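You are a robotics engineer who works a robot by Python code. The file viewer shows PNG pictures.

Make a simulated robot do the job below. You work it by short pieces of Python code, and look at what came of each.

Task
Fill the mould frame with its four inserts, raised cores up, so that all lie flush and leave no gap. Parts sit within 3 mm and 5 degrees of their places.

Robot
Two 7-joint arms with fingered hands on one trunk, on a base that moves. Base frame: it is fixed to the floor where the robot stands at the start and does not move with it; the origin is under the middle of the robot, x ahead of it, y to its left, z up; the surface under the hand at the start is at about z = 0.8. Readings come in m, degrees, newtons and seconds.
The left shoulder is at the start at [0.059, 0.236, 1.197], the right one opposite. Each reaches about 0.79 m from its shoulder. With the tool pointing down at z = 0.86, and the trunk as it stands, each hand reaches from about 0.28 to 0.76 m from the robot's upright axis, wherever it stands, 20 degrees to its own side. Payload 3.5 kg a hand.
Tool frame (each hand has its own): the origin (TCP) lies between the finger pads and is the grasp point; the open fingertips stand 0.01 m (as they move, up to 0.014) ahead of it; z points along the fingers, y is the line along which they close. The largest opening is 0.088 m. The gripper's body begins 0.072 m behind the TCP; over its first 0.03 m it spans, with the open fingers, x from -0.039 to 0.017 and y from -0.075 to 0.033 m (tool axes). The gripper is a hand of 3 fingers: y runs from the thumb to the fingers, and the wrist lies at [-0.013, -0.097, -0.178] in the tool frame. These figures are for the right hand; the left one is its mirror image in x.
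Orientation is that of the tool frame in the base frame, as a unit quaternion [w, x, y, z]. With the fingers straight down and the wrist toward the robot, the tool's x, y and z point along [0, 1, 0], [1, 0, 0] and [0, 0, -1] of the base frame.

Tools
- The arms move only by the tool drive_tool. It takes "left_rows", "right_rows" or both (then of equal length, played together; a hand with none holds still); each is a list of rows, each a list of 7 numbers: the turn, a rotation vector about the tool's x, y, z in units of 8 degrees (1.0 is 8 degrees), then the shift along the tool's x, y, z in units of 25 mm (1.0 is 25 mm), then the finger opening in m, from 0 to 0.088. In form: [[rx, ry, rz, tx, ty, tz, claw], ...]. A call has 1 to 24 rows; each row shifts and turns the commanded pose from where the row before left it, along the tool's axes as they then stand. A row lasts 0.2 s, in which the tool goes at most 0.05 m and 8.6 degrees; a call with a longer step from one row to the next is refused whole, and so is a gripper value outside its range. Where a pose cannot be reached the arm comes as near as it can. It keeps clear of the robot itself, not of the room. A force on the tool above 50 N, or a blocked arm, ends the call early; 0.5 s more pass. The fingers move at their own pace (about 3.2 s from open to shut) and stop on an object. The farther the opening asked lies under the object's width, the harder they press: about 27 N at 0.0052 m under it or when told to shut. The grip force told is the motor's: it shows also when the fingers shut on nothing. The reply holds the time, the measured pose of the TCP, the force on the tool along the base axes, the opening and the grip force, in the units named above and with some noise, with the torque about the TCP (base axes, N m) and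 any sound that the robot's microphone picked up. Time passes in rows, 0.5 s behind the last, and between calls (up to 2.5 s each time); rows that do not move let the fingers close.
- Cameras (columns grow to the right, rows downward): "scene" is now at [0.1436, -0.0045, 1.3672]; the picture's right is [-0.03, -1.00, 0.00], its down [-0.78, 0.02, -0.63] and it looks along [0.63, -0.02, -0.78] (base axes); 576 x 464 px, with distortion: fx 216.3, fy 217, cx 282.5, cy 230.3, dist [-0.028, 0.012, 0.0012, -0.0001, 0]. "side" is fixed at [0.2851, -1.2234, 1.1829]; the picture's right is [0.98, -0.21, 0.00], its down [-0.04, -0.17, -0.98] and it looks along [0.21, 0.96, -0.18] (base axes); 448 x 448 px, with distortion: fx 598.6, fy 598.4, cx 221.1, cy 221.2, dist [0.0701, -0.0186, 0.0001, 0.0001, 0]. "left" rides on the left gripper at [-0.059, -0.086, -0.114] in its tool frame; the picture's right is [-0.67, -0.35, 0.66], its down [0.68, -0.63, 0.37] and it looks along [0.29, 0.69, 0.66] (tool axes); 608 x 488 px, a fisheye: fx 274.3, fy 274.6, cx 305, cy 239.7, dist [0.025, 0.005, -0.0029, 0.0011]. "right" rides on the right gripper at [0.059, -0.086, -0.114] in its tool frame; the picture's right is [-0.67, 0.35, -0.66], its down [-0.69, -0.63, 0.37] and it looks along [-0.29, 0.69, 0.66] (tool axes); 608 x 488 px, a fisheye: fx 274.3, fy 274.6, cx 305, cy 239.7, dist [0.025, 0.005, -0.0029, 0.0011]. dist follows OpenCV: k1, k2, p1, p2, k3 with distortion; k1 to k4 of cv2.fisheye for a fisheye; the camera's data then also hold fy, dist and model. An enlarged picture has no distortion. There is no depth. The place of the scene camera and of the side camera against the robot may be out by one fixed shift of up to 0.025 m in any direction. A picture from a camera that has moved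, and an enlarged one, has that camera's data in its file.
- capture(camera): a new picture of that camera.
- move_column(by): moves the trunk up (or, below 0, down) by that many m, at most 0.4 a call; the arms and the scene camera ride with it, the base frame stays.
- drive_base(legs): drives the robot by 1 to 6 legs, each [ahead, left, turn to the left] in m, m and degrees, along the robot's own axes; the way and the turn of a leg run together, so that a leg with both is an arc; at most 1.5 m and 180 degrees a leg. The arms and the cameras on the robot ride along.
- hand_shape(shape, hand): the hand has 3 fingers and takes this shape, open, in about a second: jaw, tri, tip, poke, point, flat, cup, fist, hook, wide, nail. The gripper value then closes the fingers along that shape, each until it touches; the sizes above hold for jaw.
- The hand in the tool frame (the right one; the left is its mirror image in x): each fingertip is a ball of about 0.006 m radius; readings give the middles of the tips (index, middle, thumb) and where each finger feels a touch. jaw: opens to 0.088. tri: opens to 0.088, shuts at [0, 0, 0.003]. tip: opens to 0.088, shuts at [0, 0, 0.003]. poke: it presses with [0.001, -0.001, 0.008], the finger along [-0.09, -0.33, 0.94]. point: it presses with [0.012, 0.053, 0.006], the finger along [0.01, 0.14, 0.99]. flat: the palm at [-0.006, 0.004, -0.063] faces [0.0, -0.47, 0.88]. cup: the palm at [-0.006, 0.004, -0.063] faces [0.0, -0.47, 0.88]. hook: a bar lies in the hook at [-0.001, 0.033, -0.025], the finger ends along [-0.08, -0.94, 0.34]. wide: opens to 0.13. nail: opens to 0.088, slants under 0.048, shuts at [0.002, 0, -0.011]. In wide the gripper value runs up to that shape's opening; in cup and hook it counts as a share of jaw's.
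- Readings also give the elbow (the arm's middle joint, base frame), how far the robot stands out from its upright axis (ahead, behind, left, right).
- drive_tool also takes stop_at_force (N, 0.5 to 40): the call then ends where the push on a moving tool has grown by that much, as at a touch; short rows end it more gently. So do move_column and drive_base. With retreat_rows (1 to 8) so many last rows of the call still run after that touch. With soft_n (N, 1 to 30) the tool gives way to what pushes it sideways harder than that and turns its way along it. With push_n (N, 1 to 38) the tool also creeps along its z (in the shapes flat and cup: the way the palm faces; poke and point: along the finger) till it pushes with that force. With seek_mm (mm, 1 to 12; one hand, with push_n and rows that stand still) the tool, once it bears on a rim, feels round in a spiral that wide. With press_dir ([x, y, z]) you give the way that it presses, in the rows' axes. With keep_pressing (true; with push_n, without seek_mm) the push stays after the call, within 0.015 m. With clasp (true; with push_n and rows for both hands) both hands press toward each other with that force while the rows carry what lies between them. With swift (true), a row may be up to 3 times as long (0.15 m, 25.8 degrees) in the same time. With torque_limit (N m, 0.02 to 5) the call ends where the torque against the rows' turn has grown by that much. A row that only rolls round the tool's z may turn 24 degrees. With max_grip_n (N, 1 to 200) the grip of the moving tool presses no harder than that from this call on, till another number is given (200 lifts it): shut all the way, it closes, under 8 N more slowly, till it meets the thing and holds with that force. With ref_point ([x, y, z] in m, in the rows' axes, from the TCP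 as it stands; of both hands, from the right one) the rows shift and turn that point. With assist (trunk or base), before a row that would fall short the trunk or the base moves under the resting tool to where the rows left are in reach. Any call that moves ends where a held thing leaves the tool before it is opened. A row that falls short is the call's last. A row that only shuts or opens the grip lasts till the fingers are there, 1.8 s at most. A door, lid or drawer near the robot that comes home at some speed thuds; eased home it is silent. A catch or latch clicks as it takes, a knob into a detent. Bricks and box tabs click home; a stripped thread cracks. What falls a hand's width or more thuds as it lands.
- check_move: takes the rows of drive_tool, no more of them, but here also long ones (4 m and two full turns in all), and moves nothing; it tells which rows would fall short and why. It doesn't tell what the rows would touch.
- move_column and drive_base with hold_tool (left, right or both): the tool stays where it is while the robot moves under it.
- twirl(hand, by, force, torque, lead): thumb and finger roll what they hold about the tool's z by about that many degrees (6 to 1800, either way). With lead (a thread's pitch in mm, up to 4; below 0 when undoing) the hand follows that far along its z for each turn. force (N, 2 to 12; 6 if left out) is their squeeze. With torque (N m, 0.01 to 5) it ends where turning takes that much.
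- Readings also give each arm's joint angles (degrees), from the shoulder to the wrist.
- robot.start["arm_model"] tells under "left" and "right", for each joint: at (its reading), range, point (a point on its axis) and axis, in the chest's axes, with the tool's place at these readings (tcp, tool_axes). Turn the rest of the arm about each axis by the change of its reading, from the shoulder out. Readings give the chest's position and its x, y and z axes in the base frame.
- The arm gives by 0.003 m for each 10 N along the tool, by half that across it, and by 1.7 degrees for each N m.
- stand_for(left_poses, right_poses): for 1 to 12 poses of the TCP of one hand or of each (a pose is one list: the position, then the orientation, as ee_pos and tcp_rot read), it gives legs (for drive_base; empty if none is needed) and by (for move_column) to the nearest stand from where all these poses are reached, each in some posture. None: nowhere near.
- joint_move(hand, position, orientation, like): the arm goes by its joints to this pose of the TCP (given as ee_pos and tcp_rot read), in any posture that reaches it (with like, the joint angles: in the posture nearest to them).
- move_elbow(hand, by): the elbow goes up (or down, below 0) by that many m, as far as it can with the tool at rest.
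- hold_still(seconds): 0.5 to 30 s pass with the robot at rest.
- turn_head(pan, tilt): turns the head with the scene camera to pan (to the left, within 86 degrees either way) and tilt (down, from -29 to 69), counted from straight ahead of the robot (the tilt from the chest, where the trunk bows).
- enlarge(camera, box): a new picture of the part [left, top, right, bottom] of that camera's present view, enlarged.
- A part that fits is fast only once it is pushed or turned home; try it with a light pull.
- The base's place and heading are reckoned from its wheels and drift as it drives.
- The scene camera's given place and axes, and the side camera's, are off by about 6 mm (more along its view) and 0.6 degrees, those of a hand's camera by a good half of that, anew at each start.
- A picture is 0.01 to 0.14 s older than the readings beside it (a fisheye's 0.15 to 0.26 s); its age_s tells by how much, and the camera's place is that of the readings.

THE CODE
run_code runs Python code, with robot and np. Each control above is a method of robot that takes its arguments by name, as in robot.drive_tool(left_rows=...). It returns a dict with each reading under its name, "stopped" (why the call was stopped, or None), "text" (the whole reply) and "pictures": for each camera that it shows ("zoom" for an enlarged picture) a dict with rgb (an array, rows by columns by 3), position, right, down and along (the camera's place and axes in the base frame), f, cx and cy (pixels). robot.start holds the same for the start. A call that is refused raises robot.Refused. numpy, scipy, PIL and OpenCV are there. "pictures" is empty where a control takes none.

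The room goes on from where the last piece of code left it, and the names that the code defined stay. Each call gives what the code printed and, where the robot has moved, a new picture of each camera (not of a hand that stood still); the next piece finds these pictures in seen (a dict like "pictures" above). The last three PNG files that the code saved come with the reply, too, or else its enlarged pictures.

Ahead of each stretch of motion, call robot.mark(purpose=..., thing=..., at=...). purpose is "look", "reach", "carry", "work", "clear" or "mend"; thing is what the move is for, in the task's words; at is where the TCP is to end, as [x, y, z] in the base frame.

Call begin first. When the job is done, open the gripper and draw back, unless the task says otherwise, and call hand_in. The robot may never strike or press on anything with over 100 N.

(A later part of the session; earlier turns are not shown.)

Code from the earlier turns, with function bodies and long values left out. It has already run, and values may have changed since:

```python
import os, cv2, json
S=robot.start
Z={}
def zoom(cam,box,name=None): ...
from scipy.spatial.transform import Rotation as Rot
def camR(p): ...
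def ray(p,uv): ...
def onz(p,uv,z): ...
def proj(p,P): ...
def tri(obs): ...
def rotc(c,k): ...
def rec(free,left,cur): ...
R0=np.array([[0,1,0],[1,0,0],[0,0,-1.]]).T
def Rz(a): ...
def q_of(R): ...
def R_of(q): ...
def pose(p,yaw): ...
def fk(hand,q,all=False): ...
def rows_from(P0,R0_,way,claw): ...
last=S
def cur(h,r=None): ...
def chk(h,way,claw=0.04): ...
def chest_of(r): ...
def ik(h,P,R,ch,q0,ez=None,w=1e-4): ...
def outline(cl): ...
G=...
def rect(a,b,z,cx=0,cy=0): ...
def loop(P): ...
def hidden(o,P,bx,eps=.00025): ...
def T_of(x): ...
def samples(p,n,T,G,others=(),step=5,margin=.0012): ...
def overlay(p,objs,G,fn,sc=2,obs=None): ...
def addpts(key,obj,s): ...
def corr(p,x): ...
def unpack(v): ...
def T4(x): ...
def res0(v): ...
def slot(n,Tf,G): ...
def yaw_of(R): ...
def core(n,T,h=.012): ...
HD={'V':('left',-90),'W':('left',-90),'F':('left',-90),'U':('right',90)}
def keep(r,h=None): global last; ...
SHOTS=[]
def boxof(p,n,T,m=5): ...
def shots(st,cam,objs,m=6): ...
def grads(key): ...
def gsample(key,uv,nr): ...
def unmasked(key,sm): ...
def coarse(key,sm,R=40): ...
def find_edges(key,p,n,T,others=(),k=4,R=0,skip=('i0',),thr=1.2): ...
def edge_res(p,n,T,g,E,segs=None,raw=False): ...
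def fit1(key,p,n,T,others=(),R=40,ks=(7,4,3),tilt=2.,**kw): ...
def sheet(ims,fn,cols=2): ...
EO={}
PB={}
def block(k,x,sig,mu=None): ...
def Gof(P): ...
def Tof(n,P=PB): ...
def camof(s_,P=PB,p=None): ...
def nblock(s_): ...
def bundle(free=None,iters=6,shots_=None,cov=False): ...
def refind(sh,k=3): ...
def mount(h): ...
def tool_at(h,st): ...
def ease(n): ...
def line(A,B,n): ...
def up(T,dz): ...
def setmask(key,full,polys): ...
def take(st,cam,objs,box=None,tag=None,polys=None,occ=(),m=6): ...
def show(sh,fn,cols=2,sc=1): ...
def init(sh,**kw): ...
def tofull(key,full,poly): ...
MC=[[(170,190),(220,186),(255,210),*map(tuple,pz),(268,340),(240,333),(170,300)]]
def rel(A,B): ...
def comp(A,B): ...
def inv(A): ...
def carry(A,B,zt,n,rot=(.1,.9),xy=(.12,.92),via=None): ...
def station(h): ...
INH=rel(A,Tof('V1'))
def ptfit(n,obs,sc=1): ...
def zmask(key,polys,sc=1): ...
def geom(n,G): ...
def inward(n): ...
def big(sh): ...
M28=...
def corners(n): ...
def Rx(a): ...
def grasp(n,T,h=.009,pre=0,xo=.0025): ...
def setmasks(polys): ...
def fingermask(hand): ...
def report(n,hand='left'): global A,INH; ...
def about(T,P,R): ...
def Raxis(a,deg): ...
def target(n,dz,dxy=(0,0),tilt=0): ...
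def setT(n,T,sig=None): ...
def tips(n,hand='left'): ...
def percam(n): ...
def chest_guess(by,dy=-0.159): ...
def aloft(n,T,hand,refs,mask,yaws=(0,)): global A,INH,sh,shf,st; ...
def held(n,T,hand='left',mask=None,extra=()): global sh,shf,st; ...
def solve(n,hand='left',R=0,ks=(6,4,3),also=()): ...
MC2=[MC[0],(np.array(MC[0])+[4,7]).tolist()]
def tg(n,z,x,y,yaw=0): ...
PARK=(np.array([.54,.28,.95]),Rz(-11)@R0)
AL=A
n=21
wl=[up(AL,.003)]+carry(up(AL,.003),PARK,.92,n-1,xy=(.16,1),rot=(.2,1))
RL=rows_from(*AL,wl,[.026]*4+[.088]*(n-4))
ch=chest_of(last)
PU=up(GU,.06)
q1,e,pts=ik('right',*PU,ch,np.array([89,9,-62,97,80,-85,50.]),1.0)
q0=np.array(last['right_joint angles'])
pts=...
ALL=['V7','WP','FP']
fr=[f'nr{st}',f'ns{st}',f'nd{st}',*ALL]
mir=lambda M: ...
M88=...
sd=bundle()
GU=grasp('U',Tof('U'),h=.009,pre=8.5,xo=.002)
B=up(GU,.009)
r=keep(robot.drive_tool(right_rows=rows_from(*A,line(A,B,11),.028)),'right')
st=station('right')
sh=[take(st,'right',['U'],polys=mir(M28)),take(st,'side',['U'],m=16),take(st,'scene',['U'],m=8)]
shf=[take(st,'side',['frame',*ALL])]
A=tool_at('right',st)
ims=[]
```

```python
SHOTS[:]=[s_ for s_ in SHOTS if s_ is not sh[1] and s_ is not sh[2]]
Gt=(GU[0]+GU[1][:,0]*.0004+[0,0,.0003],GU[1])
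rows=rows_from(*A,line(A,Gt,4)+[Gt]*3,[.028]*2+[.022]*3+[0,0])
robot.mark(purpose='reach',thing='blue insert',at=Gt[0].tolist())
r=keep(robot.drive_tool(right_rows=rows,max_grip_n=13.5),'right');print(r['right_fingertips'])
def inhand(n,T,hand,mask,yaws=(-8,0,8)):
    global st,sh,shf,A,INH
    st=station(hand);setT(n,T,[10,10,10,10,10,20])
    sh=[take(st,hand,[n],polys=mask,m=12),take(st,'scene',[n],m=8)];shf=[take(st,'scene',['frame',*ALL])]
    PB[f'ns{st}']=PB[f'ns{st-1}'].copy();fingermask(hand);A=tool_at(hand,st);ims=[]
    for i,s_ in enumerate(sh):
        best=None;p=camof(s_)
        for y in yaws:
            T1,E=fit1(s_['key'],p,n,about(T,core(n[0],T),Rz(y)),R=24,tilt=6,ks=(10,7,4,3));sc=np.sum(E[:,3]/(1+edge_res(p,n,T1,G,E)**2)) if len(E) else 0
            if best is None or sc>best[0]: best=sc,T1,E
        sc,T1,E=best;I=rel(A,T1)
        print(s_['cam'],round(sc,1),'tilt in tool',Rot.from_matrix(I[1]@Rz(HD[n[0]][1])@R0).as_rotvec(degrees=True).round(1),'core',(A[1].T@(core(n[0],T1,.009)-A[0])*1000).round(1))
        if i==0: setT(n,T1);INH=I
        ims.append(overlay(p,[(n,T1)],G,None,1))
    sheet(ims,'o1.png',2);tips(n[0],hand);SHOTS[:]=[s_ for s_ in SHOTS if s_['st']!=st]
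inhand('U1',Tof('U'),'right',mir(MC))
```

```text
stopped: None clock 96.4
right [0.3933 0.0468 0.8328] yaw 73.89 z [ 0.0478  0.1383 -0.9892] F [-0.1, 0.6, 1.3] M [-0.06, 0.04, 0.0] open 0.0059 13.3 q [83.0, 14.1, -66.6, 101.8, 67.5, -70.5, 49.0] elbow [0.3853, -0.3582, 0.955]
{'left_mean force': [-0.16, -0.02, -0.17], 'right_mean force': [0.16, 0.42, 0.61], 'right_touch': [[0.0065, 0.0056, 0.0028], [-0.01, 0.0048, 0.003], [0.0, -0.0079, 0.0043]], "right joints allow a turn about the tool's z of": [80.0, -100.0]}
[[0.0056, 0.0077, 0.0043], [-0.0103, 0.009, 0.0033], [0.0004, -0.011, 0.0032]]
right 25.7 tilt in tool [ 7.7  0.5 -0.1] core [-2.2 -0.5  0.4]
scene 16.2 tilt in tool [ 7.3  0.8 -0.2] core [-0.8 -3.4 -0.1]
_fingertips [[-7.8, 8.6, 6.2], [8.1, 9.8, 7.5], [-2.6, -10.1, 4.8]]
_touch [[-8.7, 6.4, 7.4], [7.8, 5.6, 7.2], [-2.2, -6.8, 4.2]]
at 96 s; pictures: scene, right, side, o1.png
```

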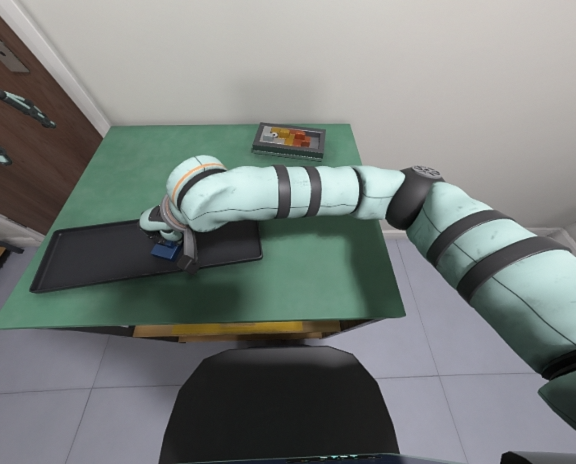

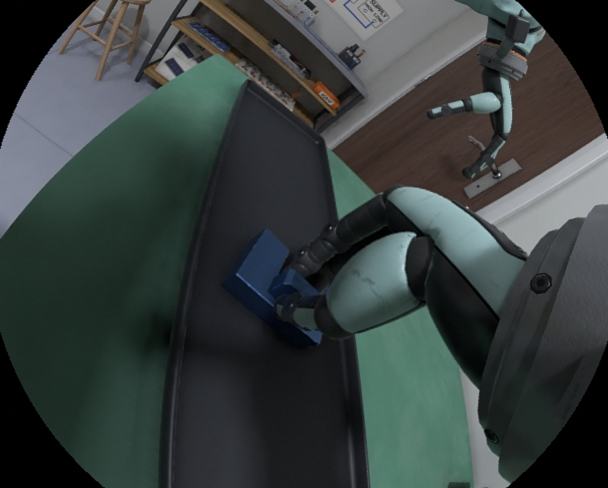

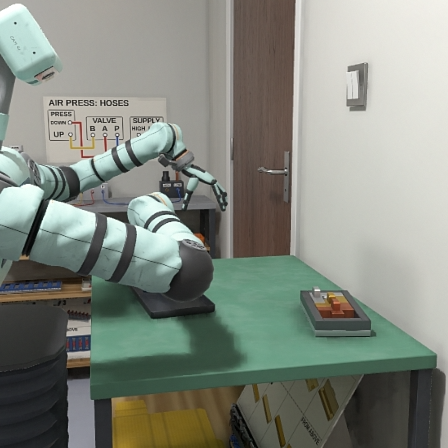

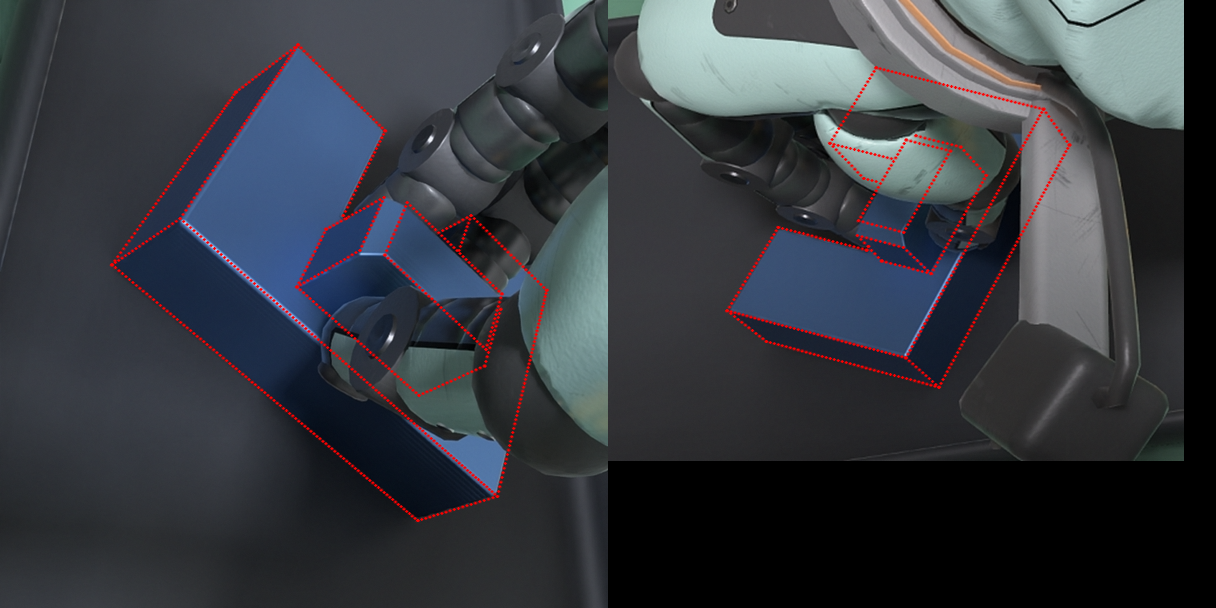

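```python
robot.mark(purpose='carry',thing='blue insert',at=target('U',0)[0].tolist())
B=up(A,.012)
r=keep(robot.drive_tool(right_rows=rows_from(*A,line(A,B,6),0)),'right');print(r['right_fingertips'])
inhand('U2',up(Tof('U1'),.0115),'right',mir(MC2))
B=target('U',G['d']+.008,dxy=(-.0004,-.0005))
way=carry(A,B,.893,21,xy=(.06,.84),rot=(.1,.86),via=(-.02,-.03));rows=rows_from(*A,way,0)
c=robot.check_move(right_rows=rows_from(*A,way+[target('U',0)],0));print(c['text'],np.linalg.norm(np.array(rows)[:,3:6],axis=1).max())
print(np.array([Tof('frame')[1].T@(w[0]-B[0]) for w in way[10:]]))
q=np.array(last['right_joint angles'])
for w in way+[target('U',0)]: q,e,pts=ik('right',*w,chest_of(last),q)
print(q,e,pts[3])
```

```text
stopped: None clock 97.7
right [0.3923 0.0457 0.8436] yaw 73.89 z [ 0.0478  0.1383 -0.9892] F [-0.2, 0.2, -3.9] M [-0.02, 0.04, -0.04] open 0.0058 13.5 q [84.4, 14.4, -65.8, 102.5, 69.1, -71.7, 49.9] elbow [0.3914, -0.3594, 0.9627]
{'right_touch': [[0.0065, 0.0045, 0.0027], [-0.0094, 0.0049, 0.003], [-0.0003, -0.0068, 0.0029]], "right joints allow a turn about the tool's z of": [80.0, -100.0]}
[[0.0056, 0.0077, 0.0043], [-0.0103, 0.009, 0.0033], [0.0004, -0.011, 0.0032]]
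right 23.8 tilt in tool [ 7.4  0.8 -1. ] core [-2.3 -0.4  0.6]
scene 14.4 tilt in tool [ 9.1  1.  -0.2] core [  1.4  -8.3 -10.3]
_fingertips [[-7.7, 8.7, 6.2], [8.2, 9.5, 7.6], [-2.8, -10.1, 5.0]]
_touch [[-8.7, 5.3, 7.4], [7.2, 5.4, 7.4], [-2.1, -6.0, 5.8]]
every row is in reach
right fingertips at the last pose, as now bent (base frame): [[0.677, -0.256, 0.836], [0.693, -0.258, 0.837], [0.679, -0.275, 0.835]] 1.554693637099128
[[-0.1362  0.0592  0.0267]
 [-0.105   0.042   0.0267]
 [-0.0757  0.0279  0.0267]
 [-0.0494  0.0168  0.0267]
 [-0.0275  0.0088  0.0259]
 [-0.0111  0.0034  0.0224]
 [-0.0018  0.0005  0.0171]
 [-0.     -0.      0.0112]
 [-0.     -0.      0.0057]
 [-0.     -0.      0.0016]
 [ 0.      0.      0.    ]]
[ 80.5156  33.3279 -37.9084  46.4688 120.421  -85.827  -36.0456] 1.1095525005532276e-08 [ 0.3925 -0.4604  0.9866]
at 98 s; pictures: scene, right, side, o1.png
```

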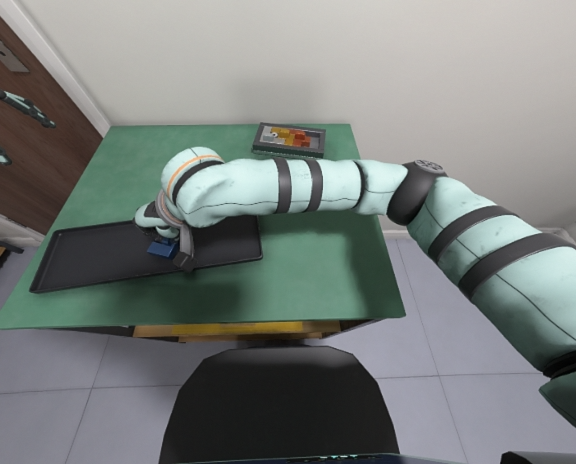

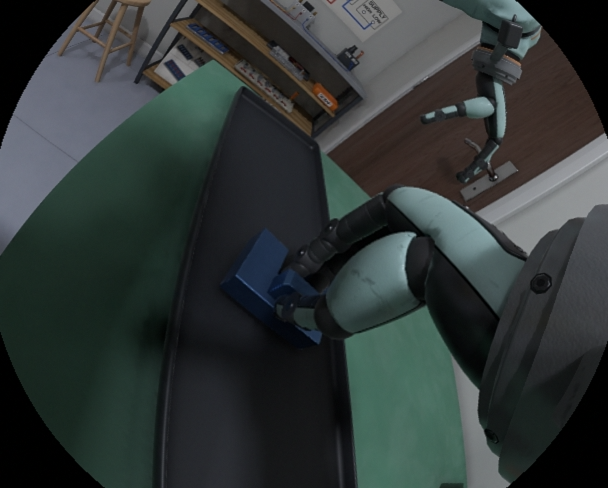

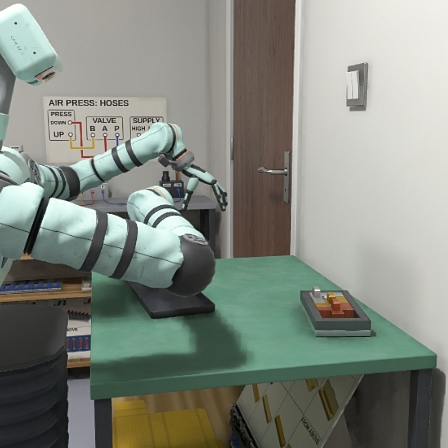

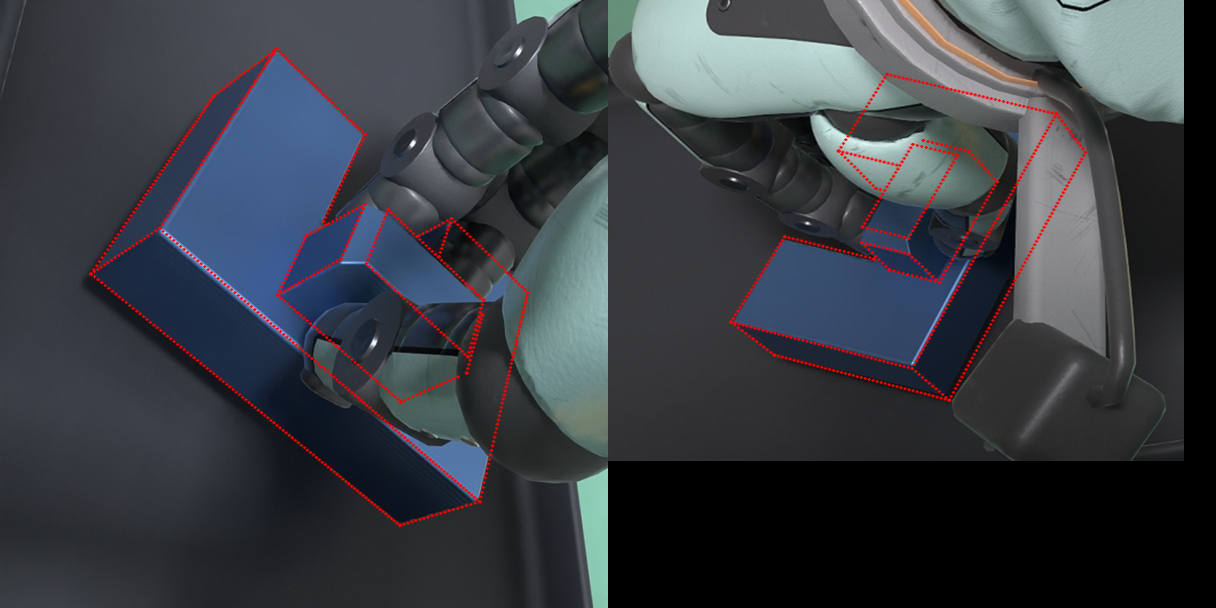

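```python
r=keep(robot.drive_tool(right_rows=rows),'right');print(r['right_fingertips'],B[0])
held('U3',comp(B,INH),hand='right',mask=mir(MC2),extra=ALL);solve('U3','right',R=24);percam('U3')
```

```text
stopped: None clock 103.0
right [ 0.6818 -0.2654  0.8648] yaw 78.06 z [ 0.0356  0.1287 -0.991 ] F [-0.8, -0.8, -4.0] M [-0.03, -0.03, 0.01] open 0.0067 13.3 q [83.1, 37.4, -43.1, 50.5, 125.6, -85.1, -33.0] elbow [0.3899, -0.4768, 1.0037]
{'right_touch': [[0.0062, 0.0053, 0.0024], [-0.0084, 0.0064, 0.0026], [0.0, -0.007, 0.0025]], "right joints allow a turn about the tool's z of": [170.0, -10.0]}
[[0.0056, 0.0077, 0.0043], [-0.0093, 0.0097, 0.0031], [0.0004, -0.0112, 0.0023]] [ 0.6822 -0.2627  0.8663]
median res 0.3033431705034912 step 0.0465424221652524
median res 0.4257202565922438 step 0.08265221800995098
median res 0.4078536327619093 step 0.06745518929955176
median res 0.44854705046707777 step 0.06483804058017067
median res 0.4216088569089447 step 0.06066631947001036
median res 0.3866351944222146 step 0.022753102427882758
tool [ 0.6802 -0.2664  0.865 ] core in tool [-2.1036 -0.4557  0.455 ] tilt in tool [ 7.7821  2.1723 -2.9941]
U3 corners in frame (top | bottom)
[[-34.36 -82.48  25.42 -34.78 -82.53   7.66]
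 [ 31.   -80.02  23.86  30.57 -80.07   6.09]
 [ 29.36 -36.65  23.79  28.94 -36.7    6.03]
 [  8.   -37.46  24.3    7.58 -37.5    6.54]
 [  8.83 -59.46  24.34   8.41 -59.5    6.57]
 [-13.8  -60.31  24.88 -14.22 -60.36   7.11]
 [-14.63 -38.31  24.85 -15.05 -38.35   7.08]
 [-35.99 -39.11  25.36 -36.42 -39.16   7.59]]
turn off slot (frame axes) [-0.114   1.3671  2.1566]
off slot mm [-2.5051 -4.5536 24.7116]
_fingertips [[-7.1, 9.0, 6.0], [7.8, 10.0, 8.0], [-3.0, -10.3, 5.6]]
_touch [[-7.9, 6.4, 7.6], [6.7, 6.7, 8.0], [-2.3, -6.1, 6.0]]
right 0.184 32 [ 8.1163  2.2334 -2.9068] 0.3025897487283977
side 0.033 24 [ 7.0224  2.2685 -3.1434] 0.10693339844661072
scene 0.036 34 [ 7.5218  1.6968 -3.0183] 0.4055129595143502
at 103 s; pictures: scene, right, side, o1.png
```

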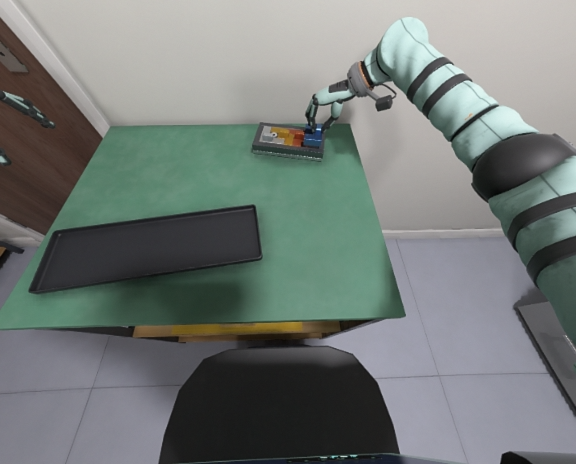

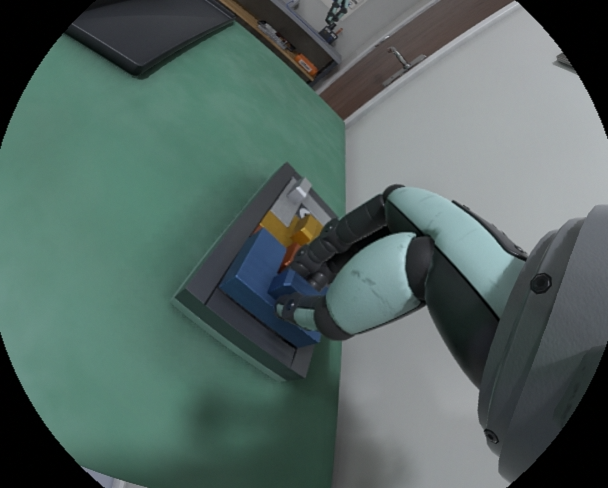

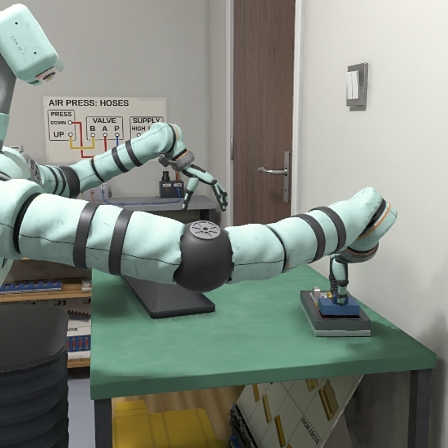

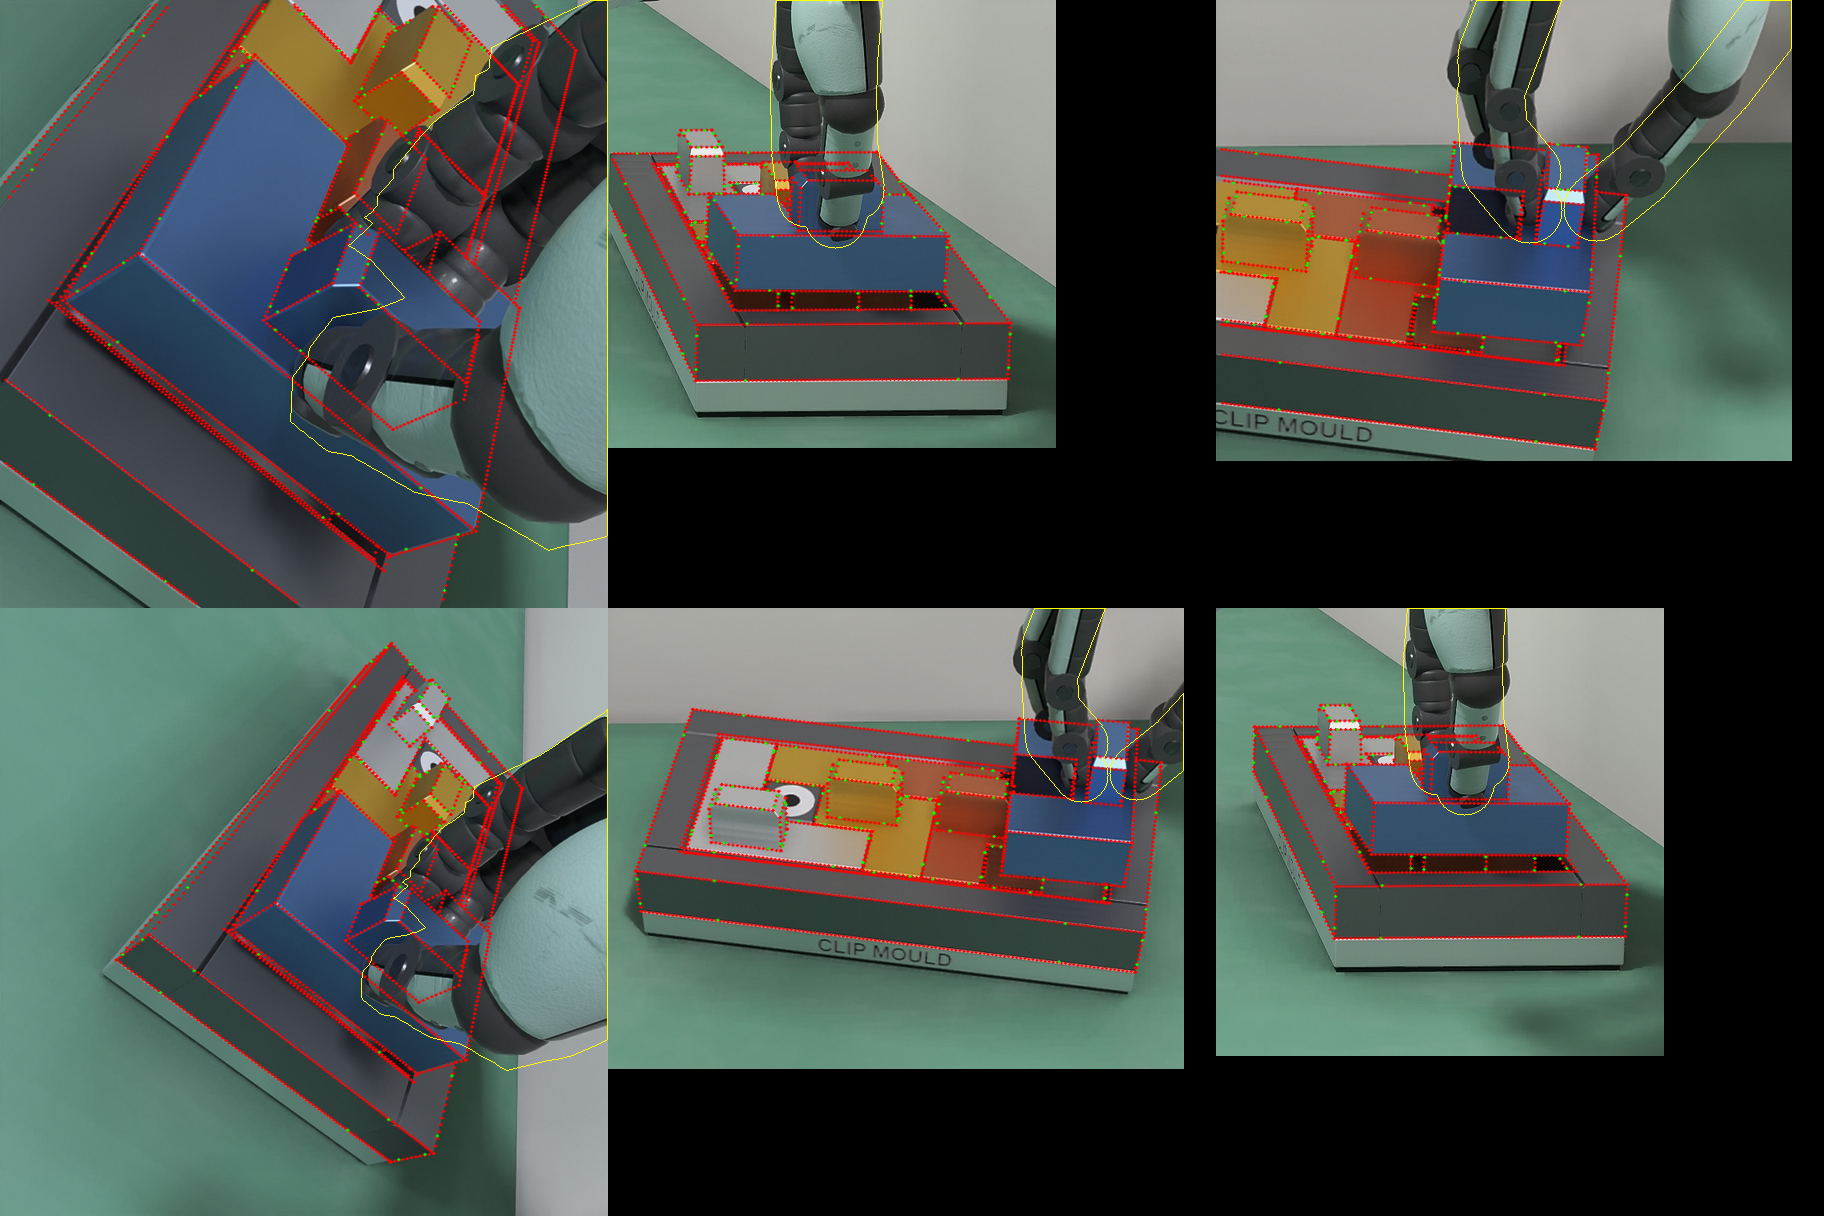

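```python
B=target('U',G['d']+.002,dxy=(-.0005,-.0002))
r=keep(robot.drive_tool(right_rows=rows_from(*A,line(A,B,4),0),stop_at_force=4),'right')
held('U4',comp(B,INH),hand='right',mask=mir(MC2),extra=ALL);solve('U4','right',R=14);percam('U4')
```

```text
stopped: None clock 104.1
right [ 0.6835 -0.2607  0.8604] yaw 75.95 z [ 0.0613  0.1211 -0.9907] F [-0.2, 0.0, -3.7] M [-0.02, -0.01, 0.07] open 0.0065 13.4 q [82.0, 37.9, -43.6, 53.7, 122.2, -81.0, -31.4] elbow [0.3866, -0.4817, 1.0016]
{'right_touch': [[0.0055, 0.0055, 0.0033], [-0.0098, 0.0051, 0.0028], [0.0016, -0.0069, 0.0025]], "right joints allow a turn about the tool's z of": [160.0, -20.0]}
median res 0.4132695382315963 step 0.06480704056757321
median res 0.43859150382245926 step 0.07096567029447187
median res 0.5649492560306677 step 0.03626035577189138
median res 0.5629173414777131 step 0.07097882189156333
median res 0.5012677596162621 step 0.045116092080279134
median res 0.4244366662890978 step 0.02885552962110136
tool [ 0.6815 -0.2623  0.8614] core in tool [-1.8017 -0.1528  0.8209] tilt in tool [ 7.926   2.4494 -1.0998]
U4 corners in frame (top | bottom)
[[-34.74 -75.91  21.19 -34.94 -76.04   3.41]
 [ 30.65 -77.72  20.46  30.45 -77.85   2.69]
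 [ 31.85 -34.34  20.13  31.65 -34.47   2.36]
 [ 10.48 -33.74  20.36  10.28 -33.88   2.59]
 [  9.87 -55.75  20.53   9.67 -55.89   2.76]
 [-12.78 -55.13  20.78 -12.98 -55.26   3.01]
 [-12.17 -33.12  20.61 -12.37 -33.25   2.84]
 [-33.54 -32.52  20.85 -33.74 -32.65   3.08]]
turn off slot (frame axes) [-0.4339  0.6377 -1.5888]
off slot mm [-1.9518 -0.2052 20.8259]
_fingertips [[-7.1, 8.4, 6.3], [7.2, 8.9, 8.7], [-3.3, -11.0, 6.8]]
_touch [[-7.1, 6.1, 7.0], [8.2, 5.3, 8.1], [-3.4, -6.4, 6.3]]
right 0.198 34 [ 7.9746  2.6915 -1.1349] 0.3414502704056379
side 0.014 24 [ 7.2968  2.1744 -1.0051] 0.15621512309332608
scene 0.049 32 [ 7.8265  2.3702 -1.1531] 0.41670124405216585
at 104 s; pictures: scene, right, side, o1.png
```

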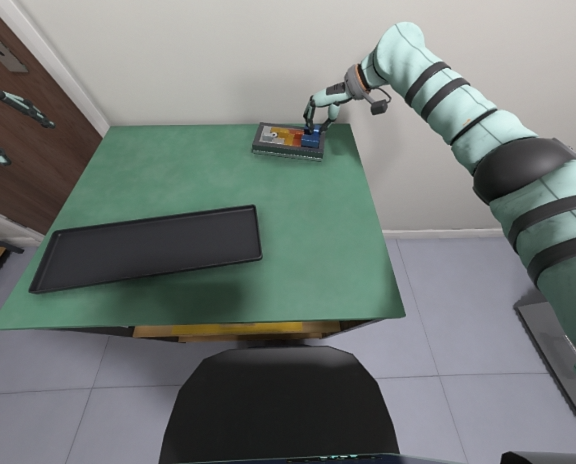

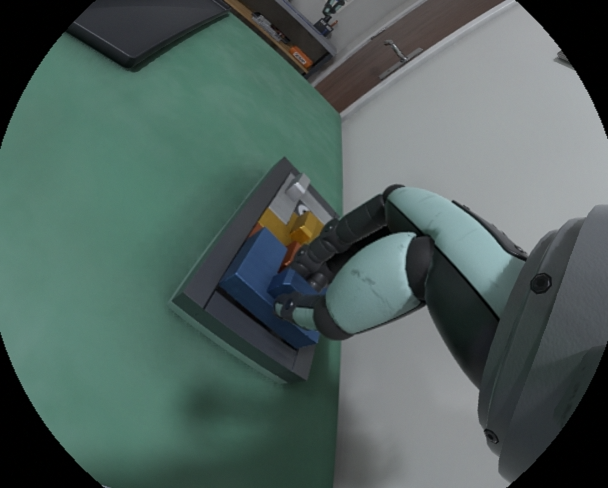

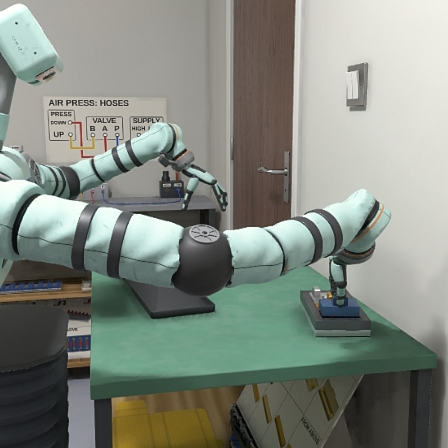

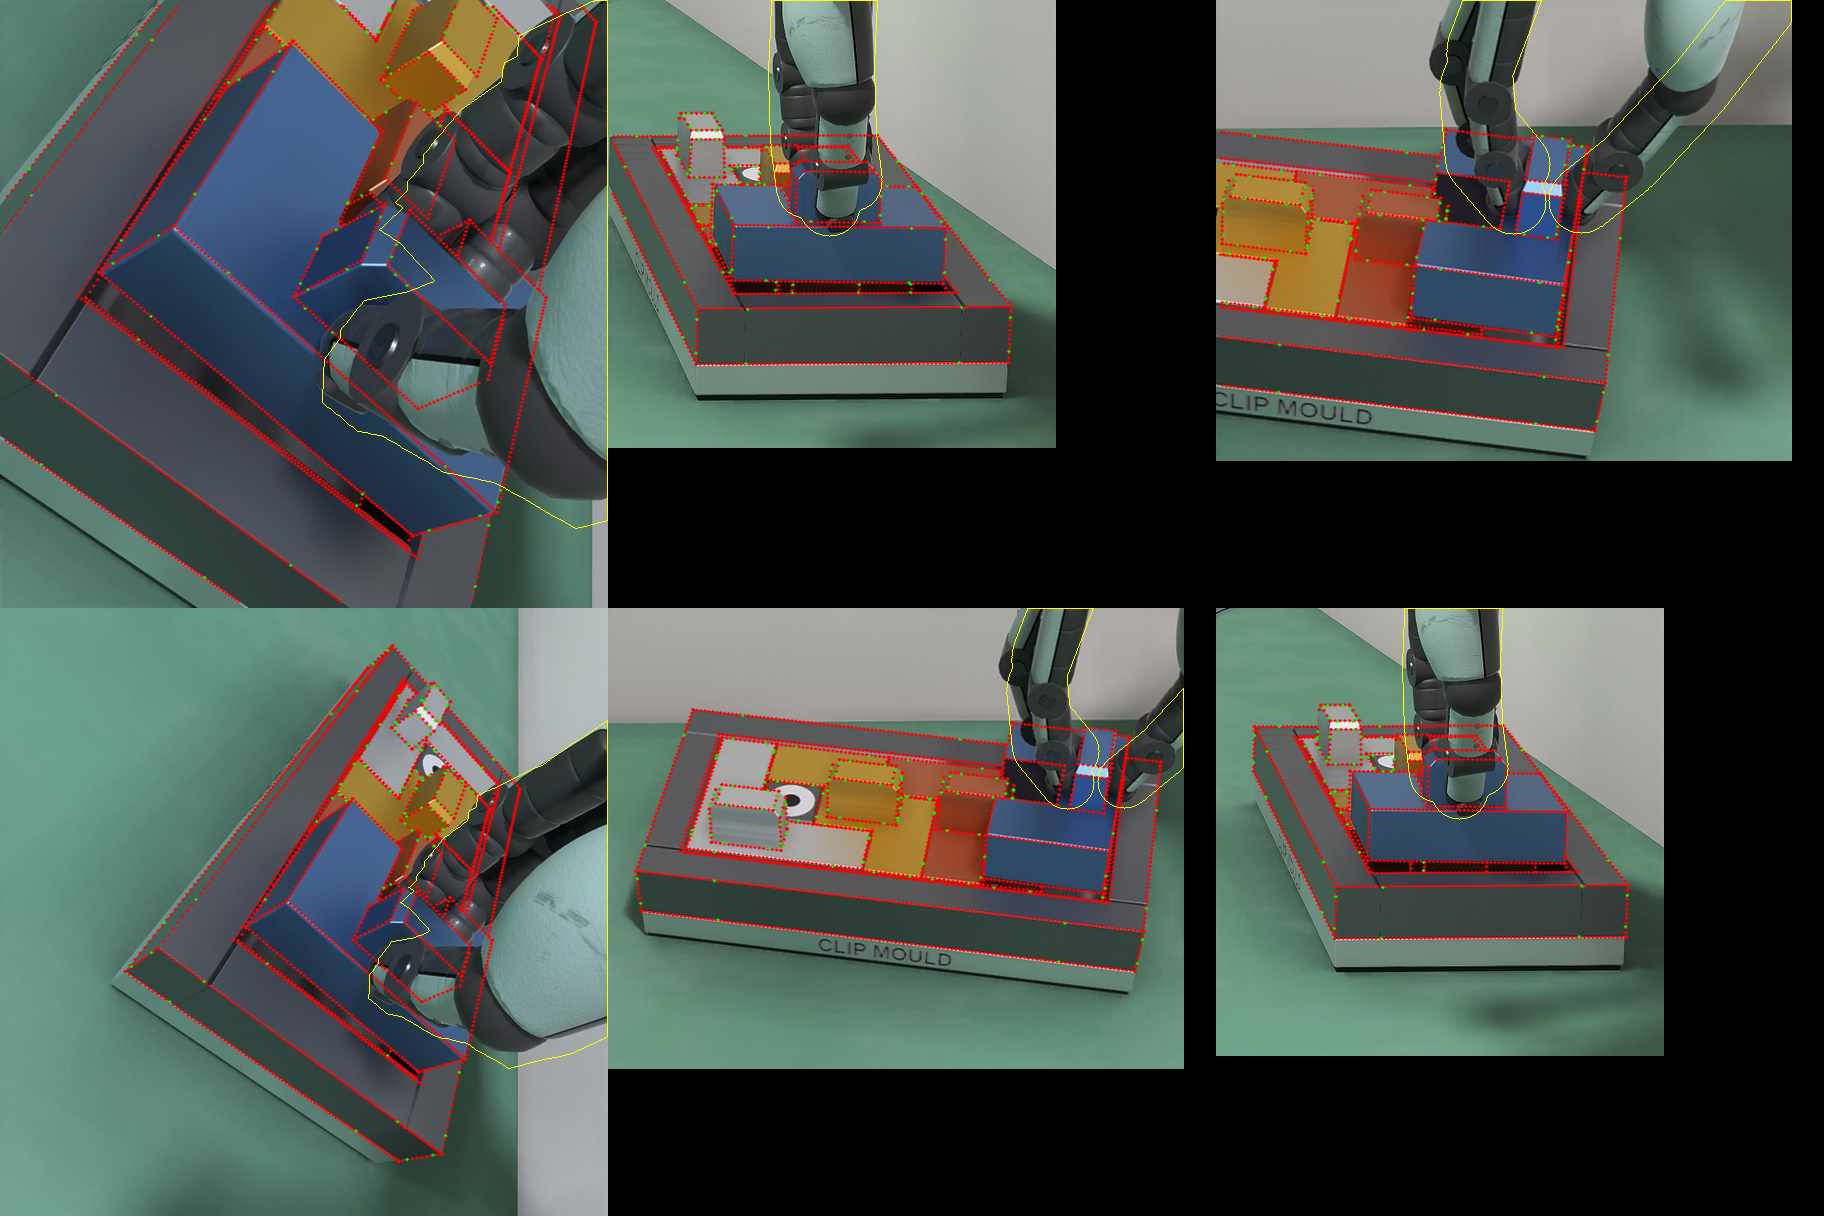

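```python
B=tg('U',G['d']+.001,-.00055,-.0001,-.5)
r=keep(robot.drive_tool(right_rows=rows_from(*A,line(A,B,2),0),stop_at_force=4),'right')
held('U5',comp(B,INH),hand='right',mask=mir(MC2),extra=ALL);solve('U5','right',R=14);percam('U5')
```

```text
stopped: None clock 104.9
right [ 0.6841 -0.2632  0.8588] yaw 77.05 z [ 0.0725  0.1242 -0.9896] F [0.5, -0.7, -3.4] M [0.01, 0.01, -0.01] open 0.0065 13.2 q [81.7, 37.6, -43.1, 53.0, 122.4, -81.1, -33.3] elbow [0.39, -0.4813, 0.9988]
{'right_touch': [[0.0059, 0.0059, 0.0034], [-0.0086, 0.0042, 0.0036], [0.0014, -0.0073, 0.003]], "right joints allow a turn about the tool's z of": [170.0, -20.0]}
median res 0.24502092958224966 step 0.04935172578057714
median res 0.4058609227123582 step 0.07866879352877947
median res 0.4099705302357275 step 0.05191886381175718
median res 0.46113349760309696 step 0.07050574129910551
median res 0.4213141442452363 step 0.05603150346395944
median res 0.395641177881501 step 0.032937030964522676
tool [ 0.6834 -0.2628  0.859 ] core in tool [-1.714  -0.4421  0.6452] tilt in tool [ 7.9795  2.7757 -1.2095]
U5 corners in frame (top | bottom)
[[-32.66 -76.65  18.58 -32.71 -76.64   0.81]
 [ 32.75 -77.67  18.4   32.71 -77.66   0.63]
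 [ 33.43 -34.27  18.42  33.38 -34.27   0.65]
 [ 12.05 -33.94  18.48  12.   -33.93   0.7 ]
 [ 11.71 -55.96  18.47  11.66 -55.95   0.7 ]
 [-10.94 -55.6   18.53 -10.99 -55.59   0.76]
 [-10.6  -33.58  18.54 -10.65 -33.58   0.77]
 [-31.98 -33.25  18.6  -32.03 -33.24   0.82]]
turn off slot (frame axes) [ 0.0201  0.155  -0.8966]
off slot mm [ 0.1654 -0.4069 18.5797]
_fingertips [[-7.0, 8.7, 6.2], [7.3, 9.2, 8.6], [-3.2, -10.7, 6.7]]
_touch [[-7.4, 6.8, 6.8], [7.1, 4.8, 7.0], [-3.1, -6.4, 5.6]]
right 0.179 34 [ 7.8628  2.7347 -1.1374] 0.35866956613878515
side 0.028 24 [ 7.8163  2.2777 -1.0827] 0.23022643599053413
scene 0.03 30 [ 7.4979  1.7452 -1.4069] 0.33202801174171676
at 105 s; pictures: scene, side, o1.png
```

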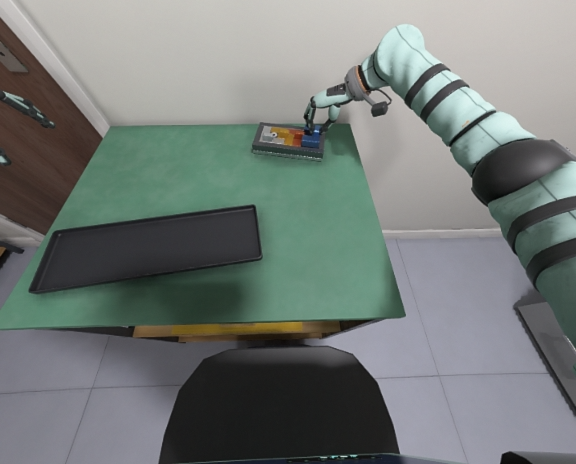

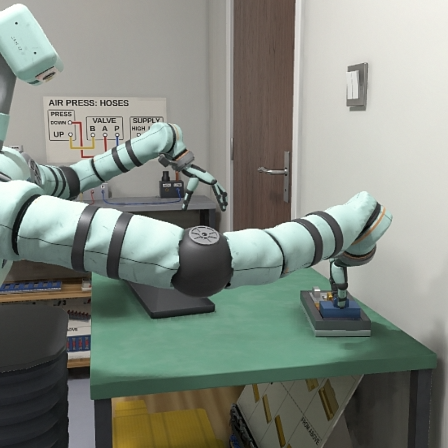

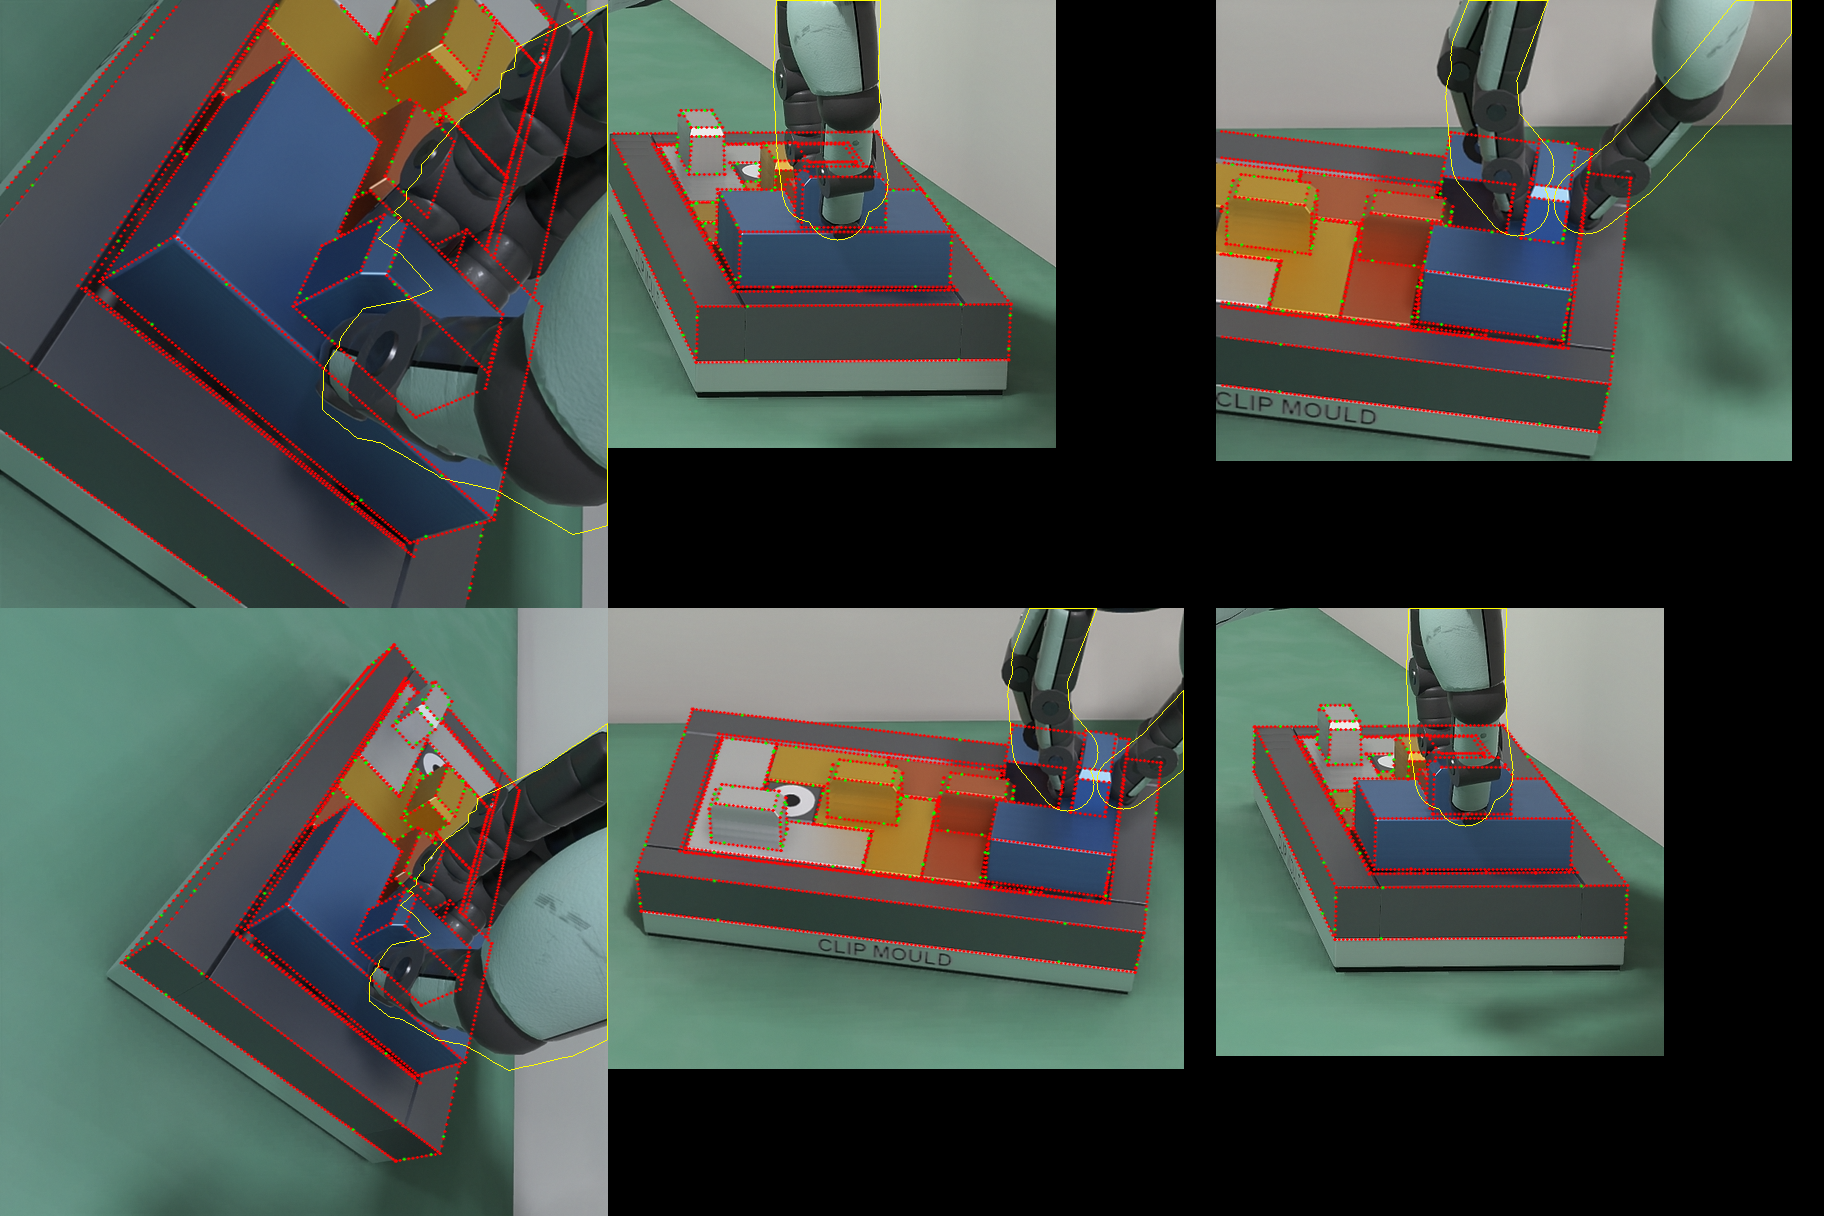

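```python
d=G['d']
B1=tg('U',d+.0008,-.00065,-.0001)
way=line(A,B1,2)+[tg('U',z,x,.0001) for z,x in((d+.0003,-.00065),(d-.0007,-.00065),(d-.002,-.0006),(d-.004,-.0005),(.011,-.0004),(.0085,-.0003),(.006,-.0003),(.0038,-.0003),(.002,-.0003),(.0006,-.0003),(-.0004,-.0003),(-.0009,-.0003))]
r=keep(robot.drive_tool(right_rows=rows_from(*A,way,0),stop_at_force=5),'right');B=way[-1];print(B[0])
held('U6',comp((np.array([*B[0][:2],cur('right')[0][2]+.0004]),B[1]),INH),hand='right',mask=mir(MC2),extra=ALL);solve('U6','right',R=16)
```

```text
stopped: stopped in row 8 (right hand): the force on the tool changed by as much as was asked; the commanded pose now lies on the row's line, as far along as the tool got clock 107.0
right [ 0.6839 -0.2623  0.8555] yaw 77.75 z [ 0.0742  0.1284 -0.9889] F [0.6, 0.7, -3.4] M [-0.03, -0.04, -0.03] open 0.0062 13.4 q [81.3, 37.2, -42.6, 52.4, 122.6, -81.4, -34.7] elbow [0.3872, -0.4794, 0.9957]
{'right_touch': [[0.0054, 0.0048, 0.0029], [-0.0089, 0.0053, 0.003], [0.0012, -0.0078, 0.0038]], "right joints allow a turn about the tool's z of": [170.0, -20.0], 'stopped in row 8 (right hand)': "the force on the tool changed by as much as was asked; the commanded pose now lies on the row's line, as far along as the tool got"}
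[ 0.6829 -0.2623  0.8395]
median res 0.2724504857766108 step 0.061018605722964886
median res 0.4359121162746815 step 0.07678035821696753
median res 0.4607450307681398 step 0.042962908544095055
median res 0.509929552989521 step 0.0837569904897875
median res 0.4468528049223442 step 0.06179765106237146
median res 0.40684215961222914 step 0.02280016872147475
tool [ 0.6835 -0.2619  0.8535] core in tool [-1.5823 -0.9301 -0.0886] tilt in tool [ 8.1346  3.6734 -0.8197]
U6 corners in frame (top | bottom)
[[-32.9  -76.56  14.15 -33.22 -76.53  -3.62]
 [ 32.51 -76.99  12.98  32.19 -76.95  -4.79]
 [ 32.79 -33.59  13.05  32.48 -33.55  -4.72]
 [ 11.41 -33.45  13.44  11.1  -33.41  -4.33]
 [ 11.27 -55.47  13.4   10.95 -55.43  -4.37]
 [-11.38 -55.32  13.8  -11.7  -55.28  -3.97]
 [-11.24 -33.3   13.84 -11.55 -33.27  -3.93]
 [-32.62 -33.16  14.22 -32.93 -33.13  -3.55]]
turn off slot (frame axes) [ 0.1034  1.0237 -0.3734]
off slot mm [-0.4426  0.006  13.6663]
_fingertips [[-6.8, 9.3, 5.4], [7.5, 9.9, 8.1], [-2.9, -10.1, 6.0]]
_touch [[-6.7, 6.2, 6.4], [7.6, 6.4, 7.3], [-2.6, -6.2, 4.0]]
at 107 s; pictures: scene, right, side, o1.png
```

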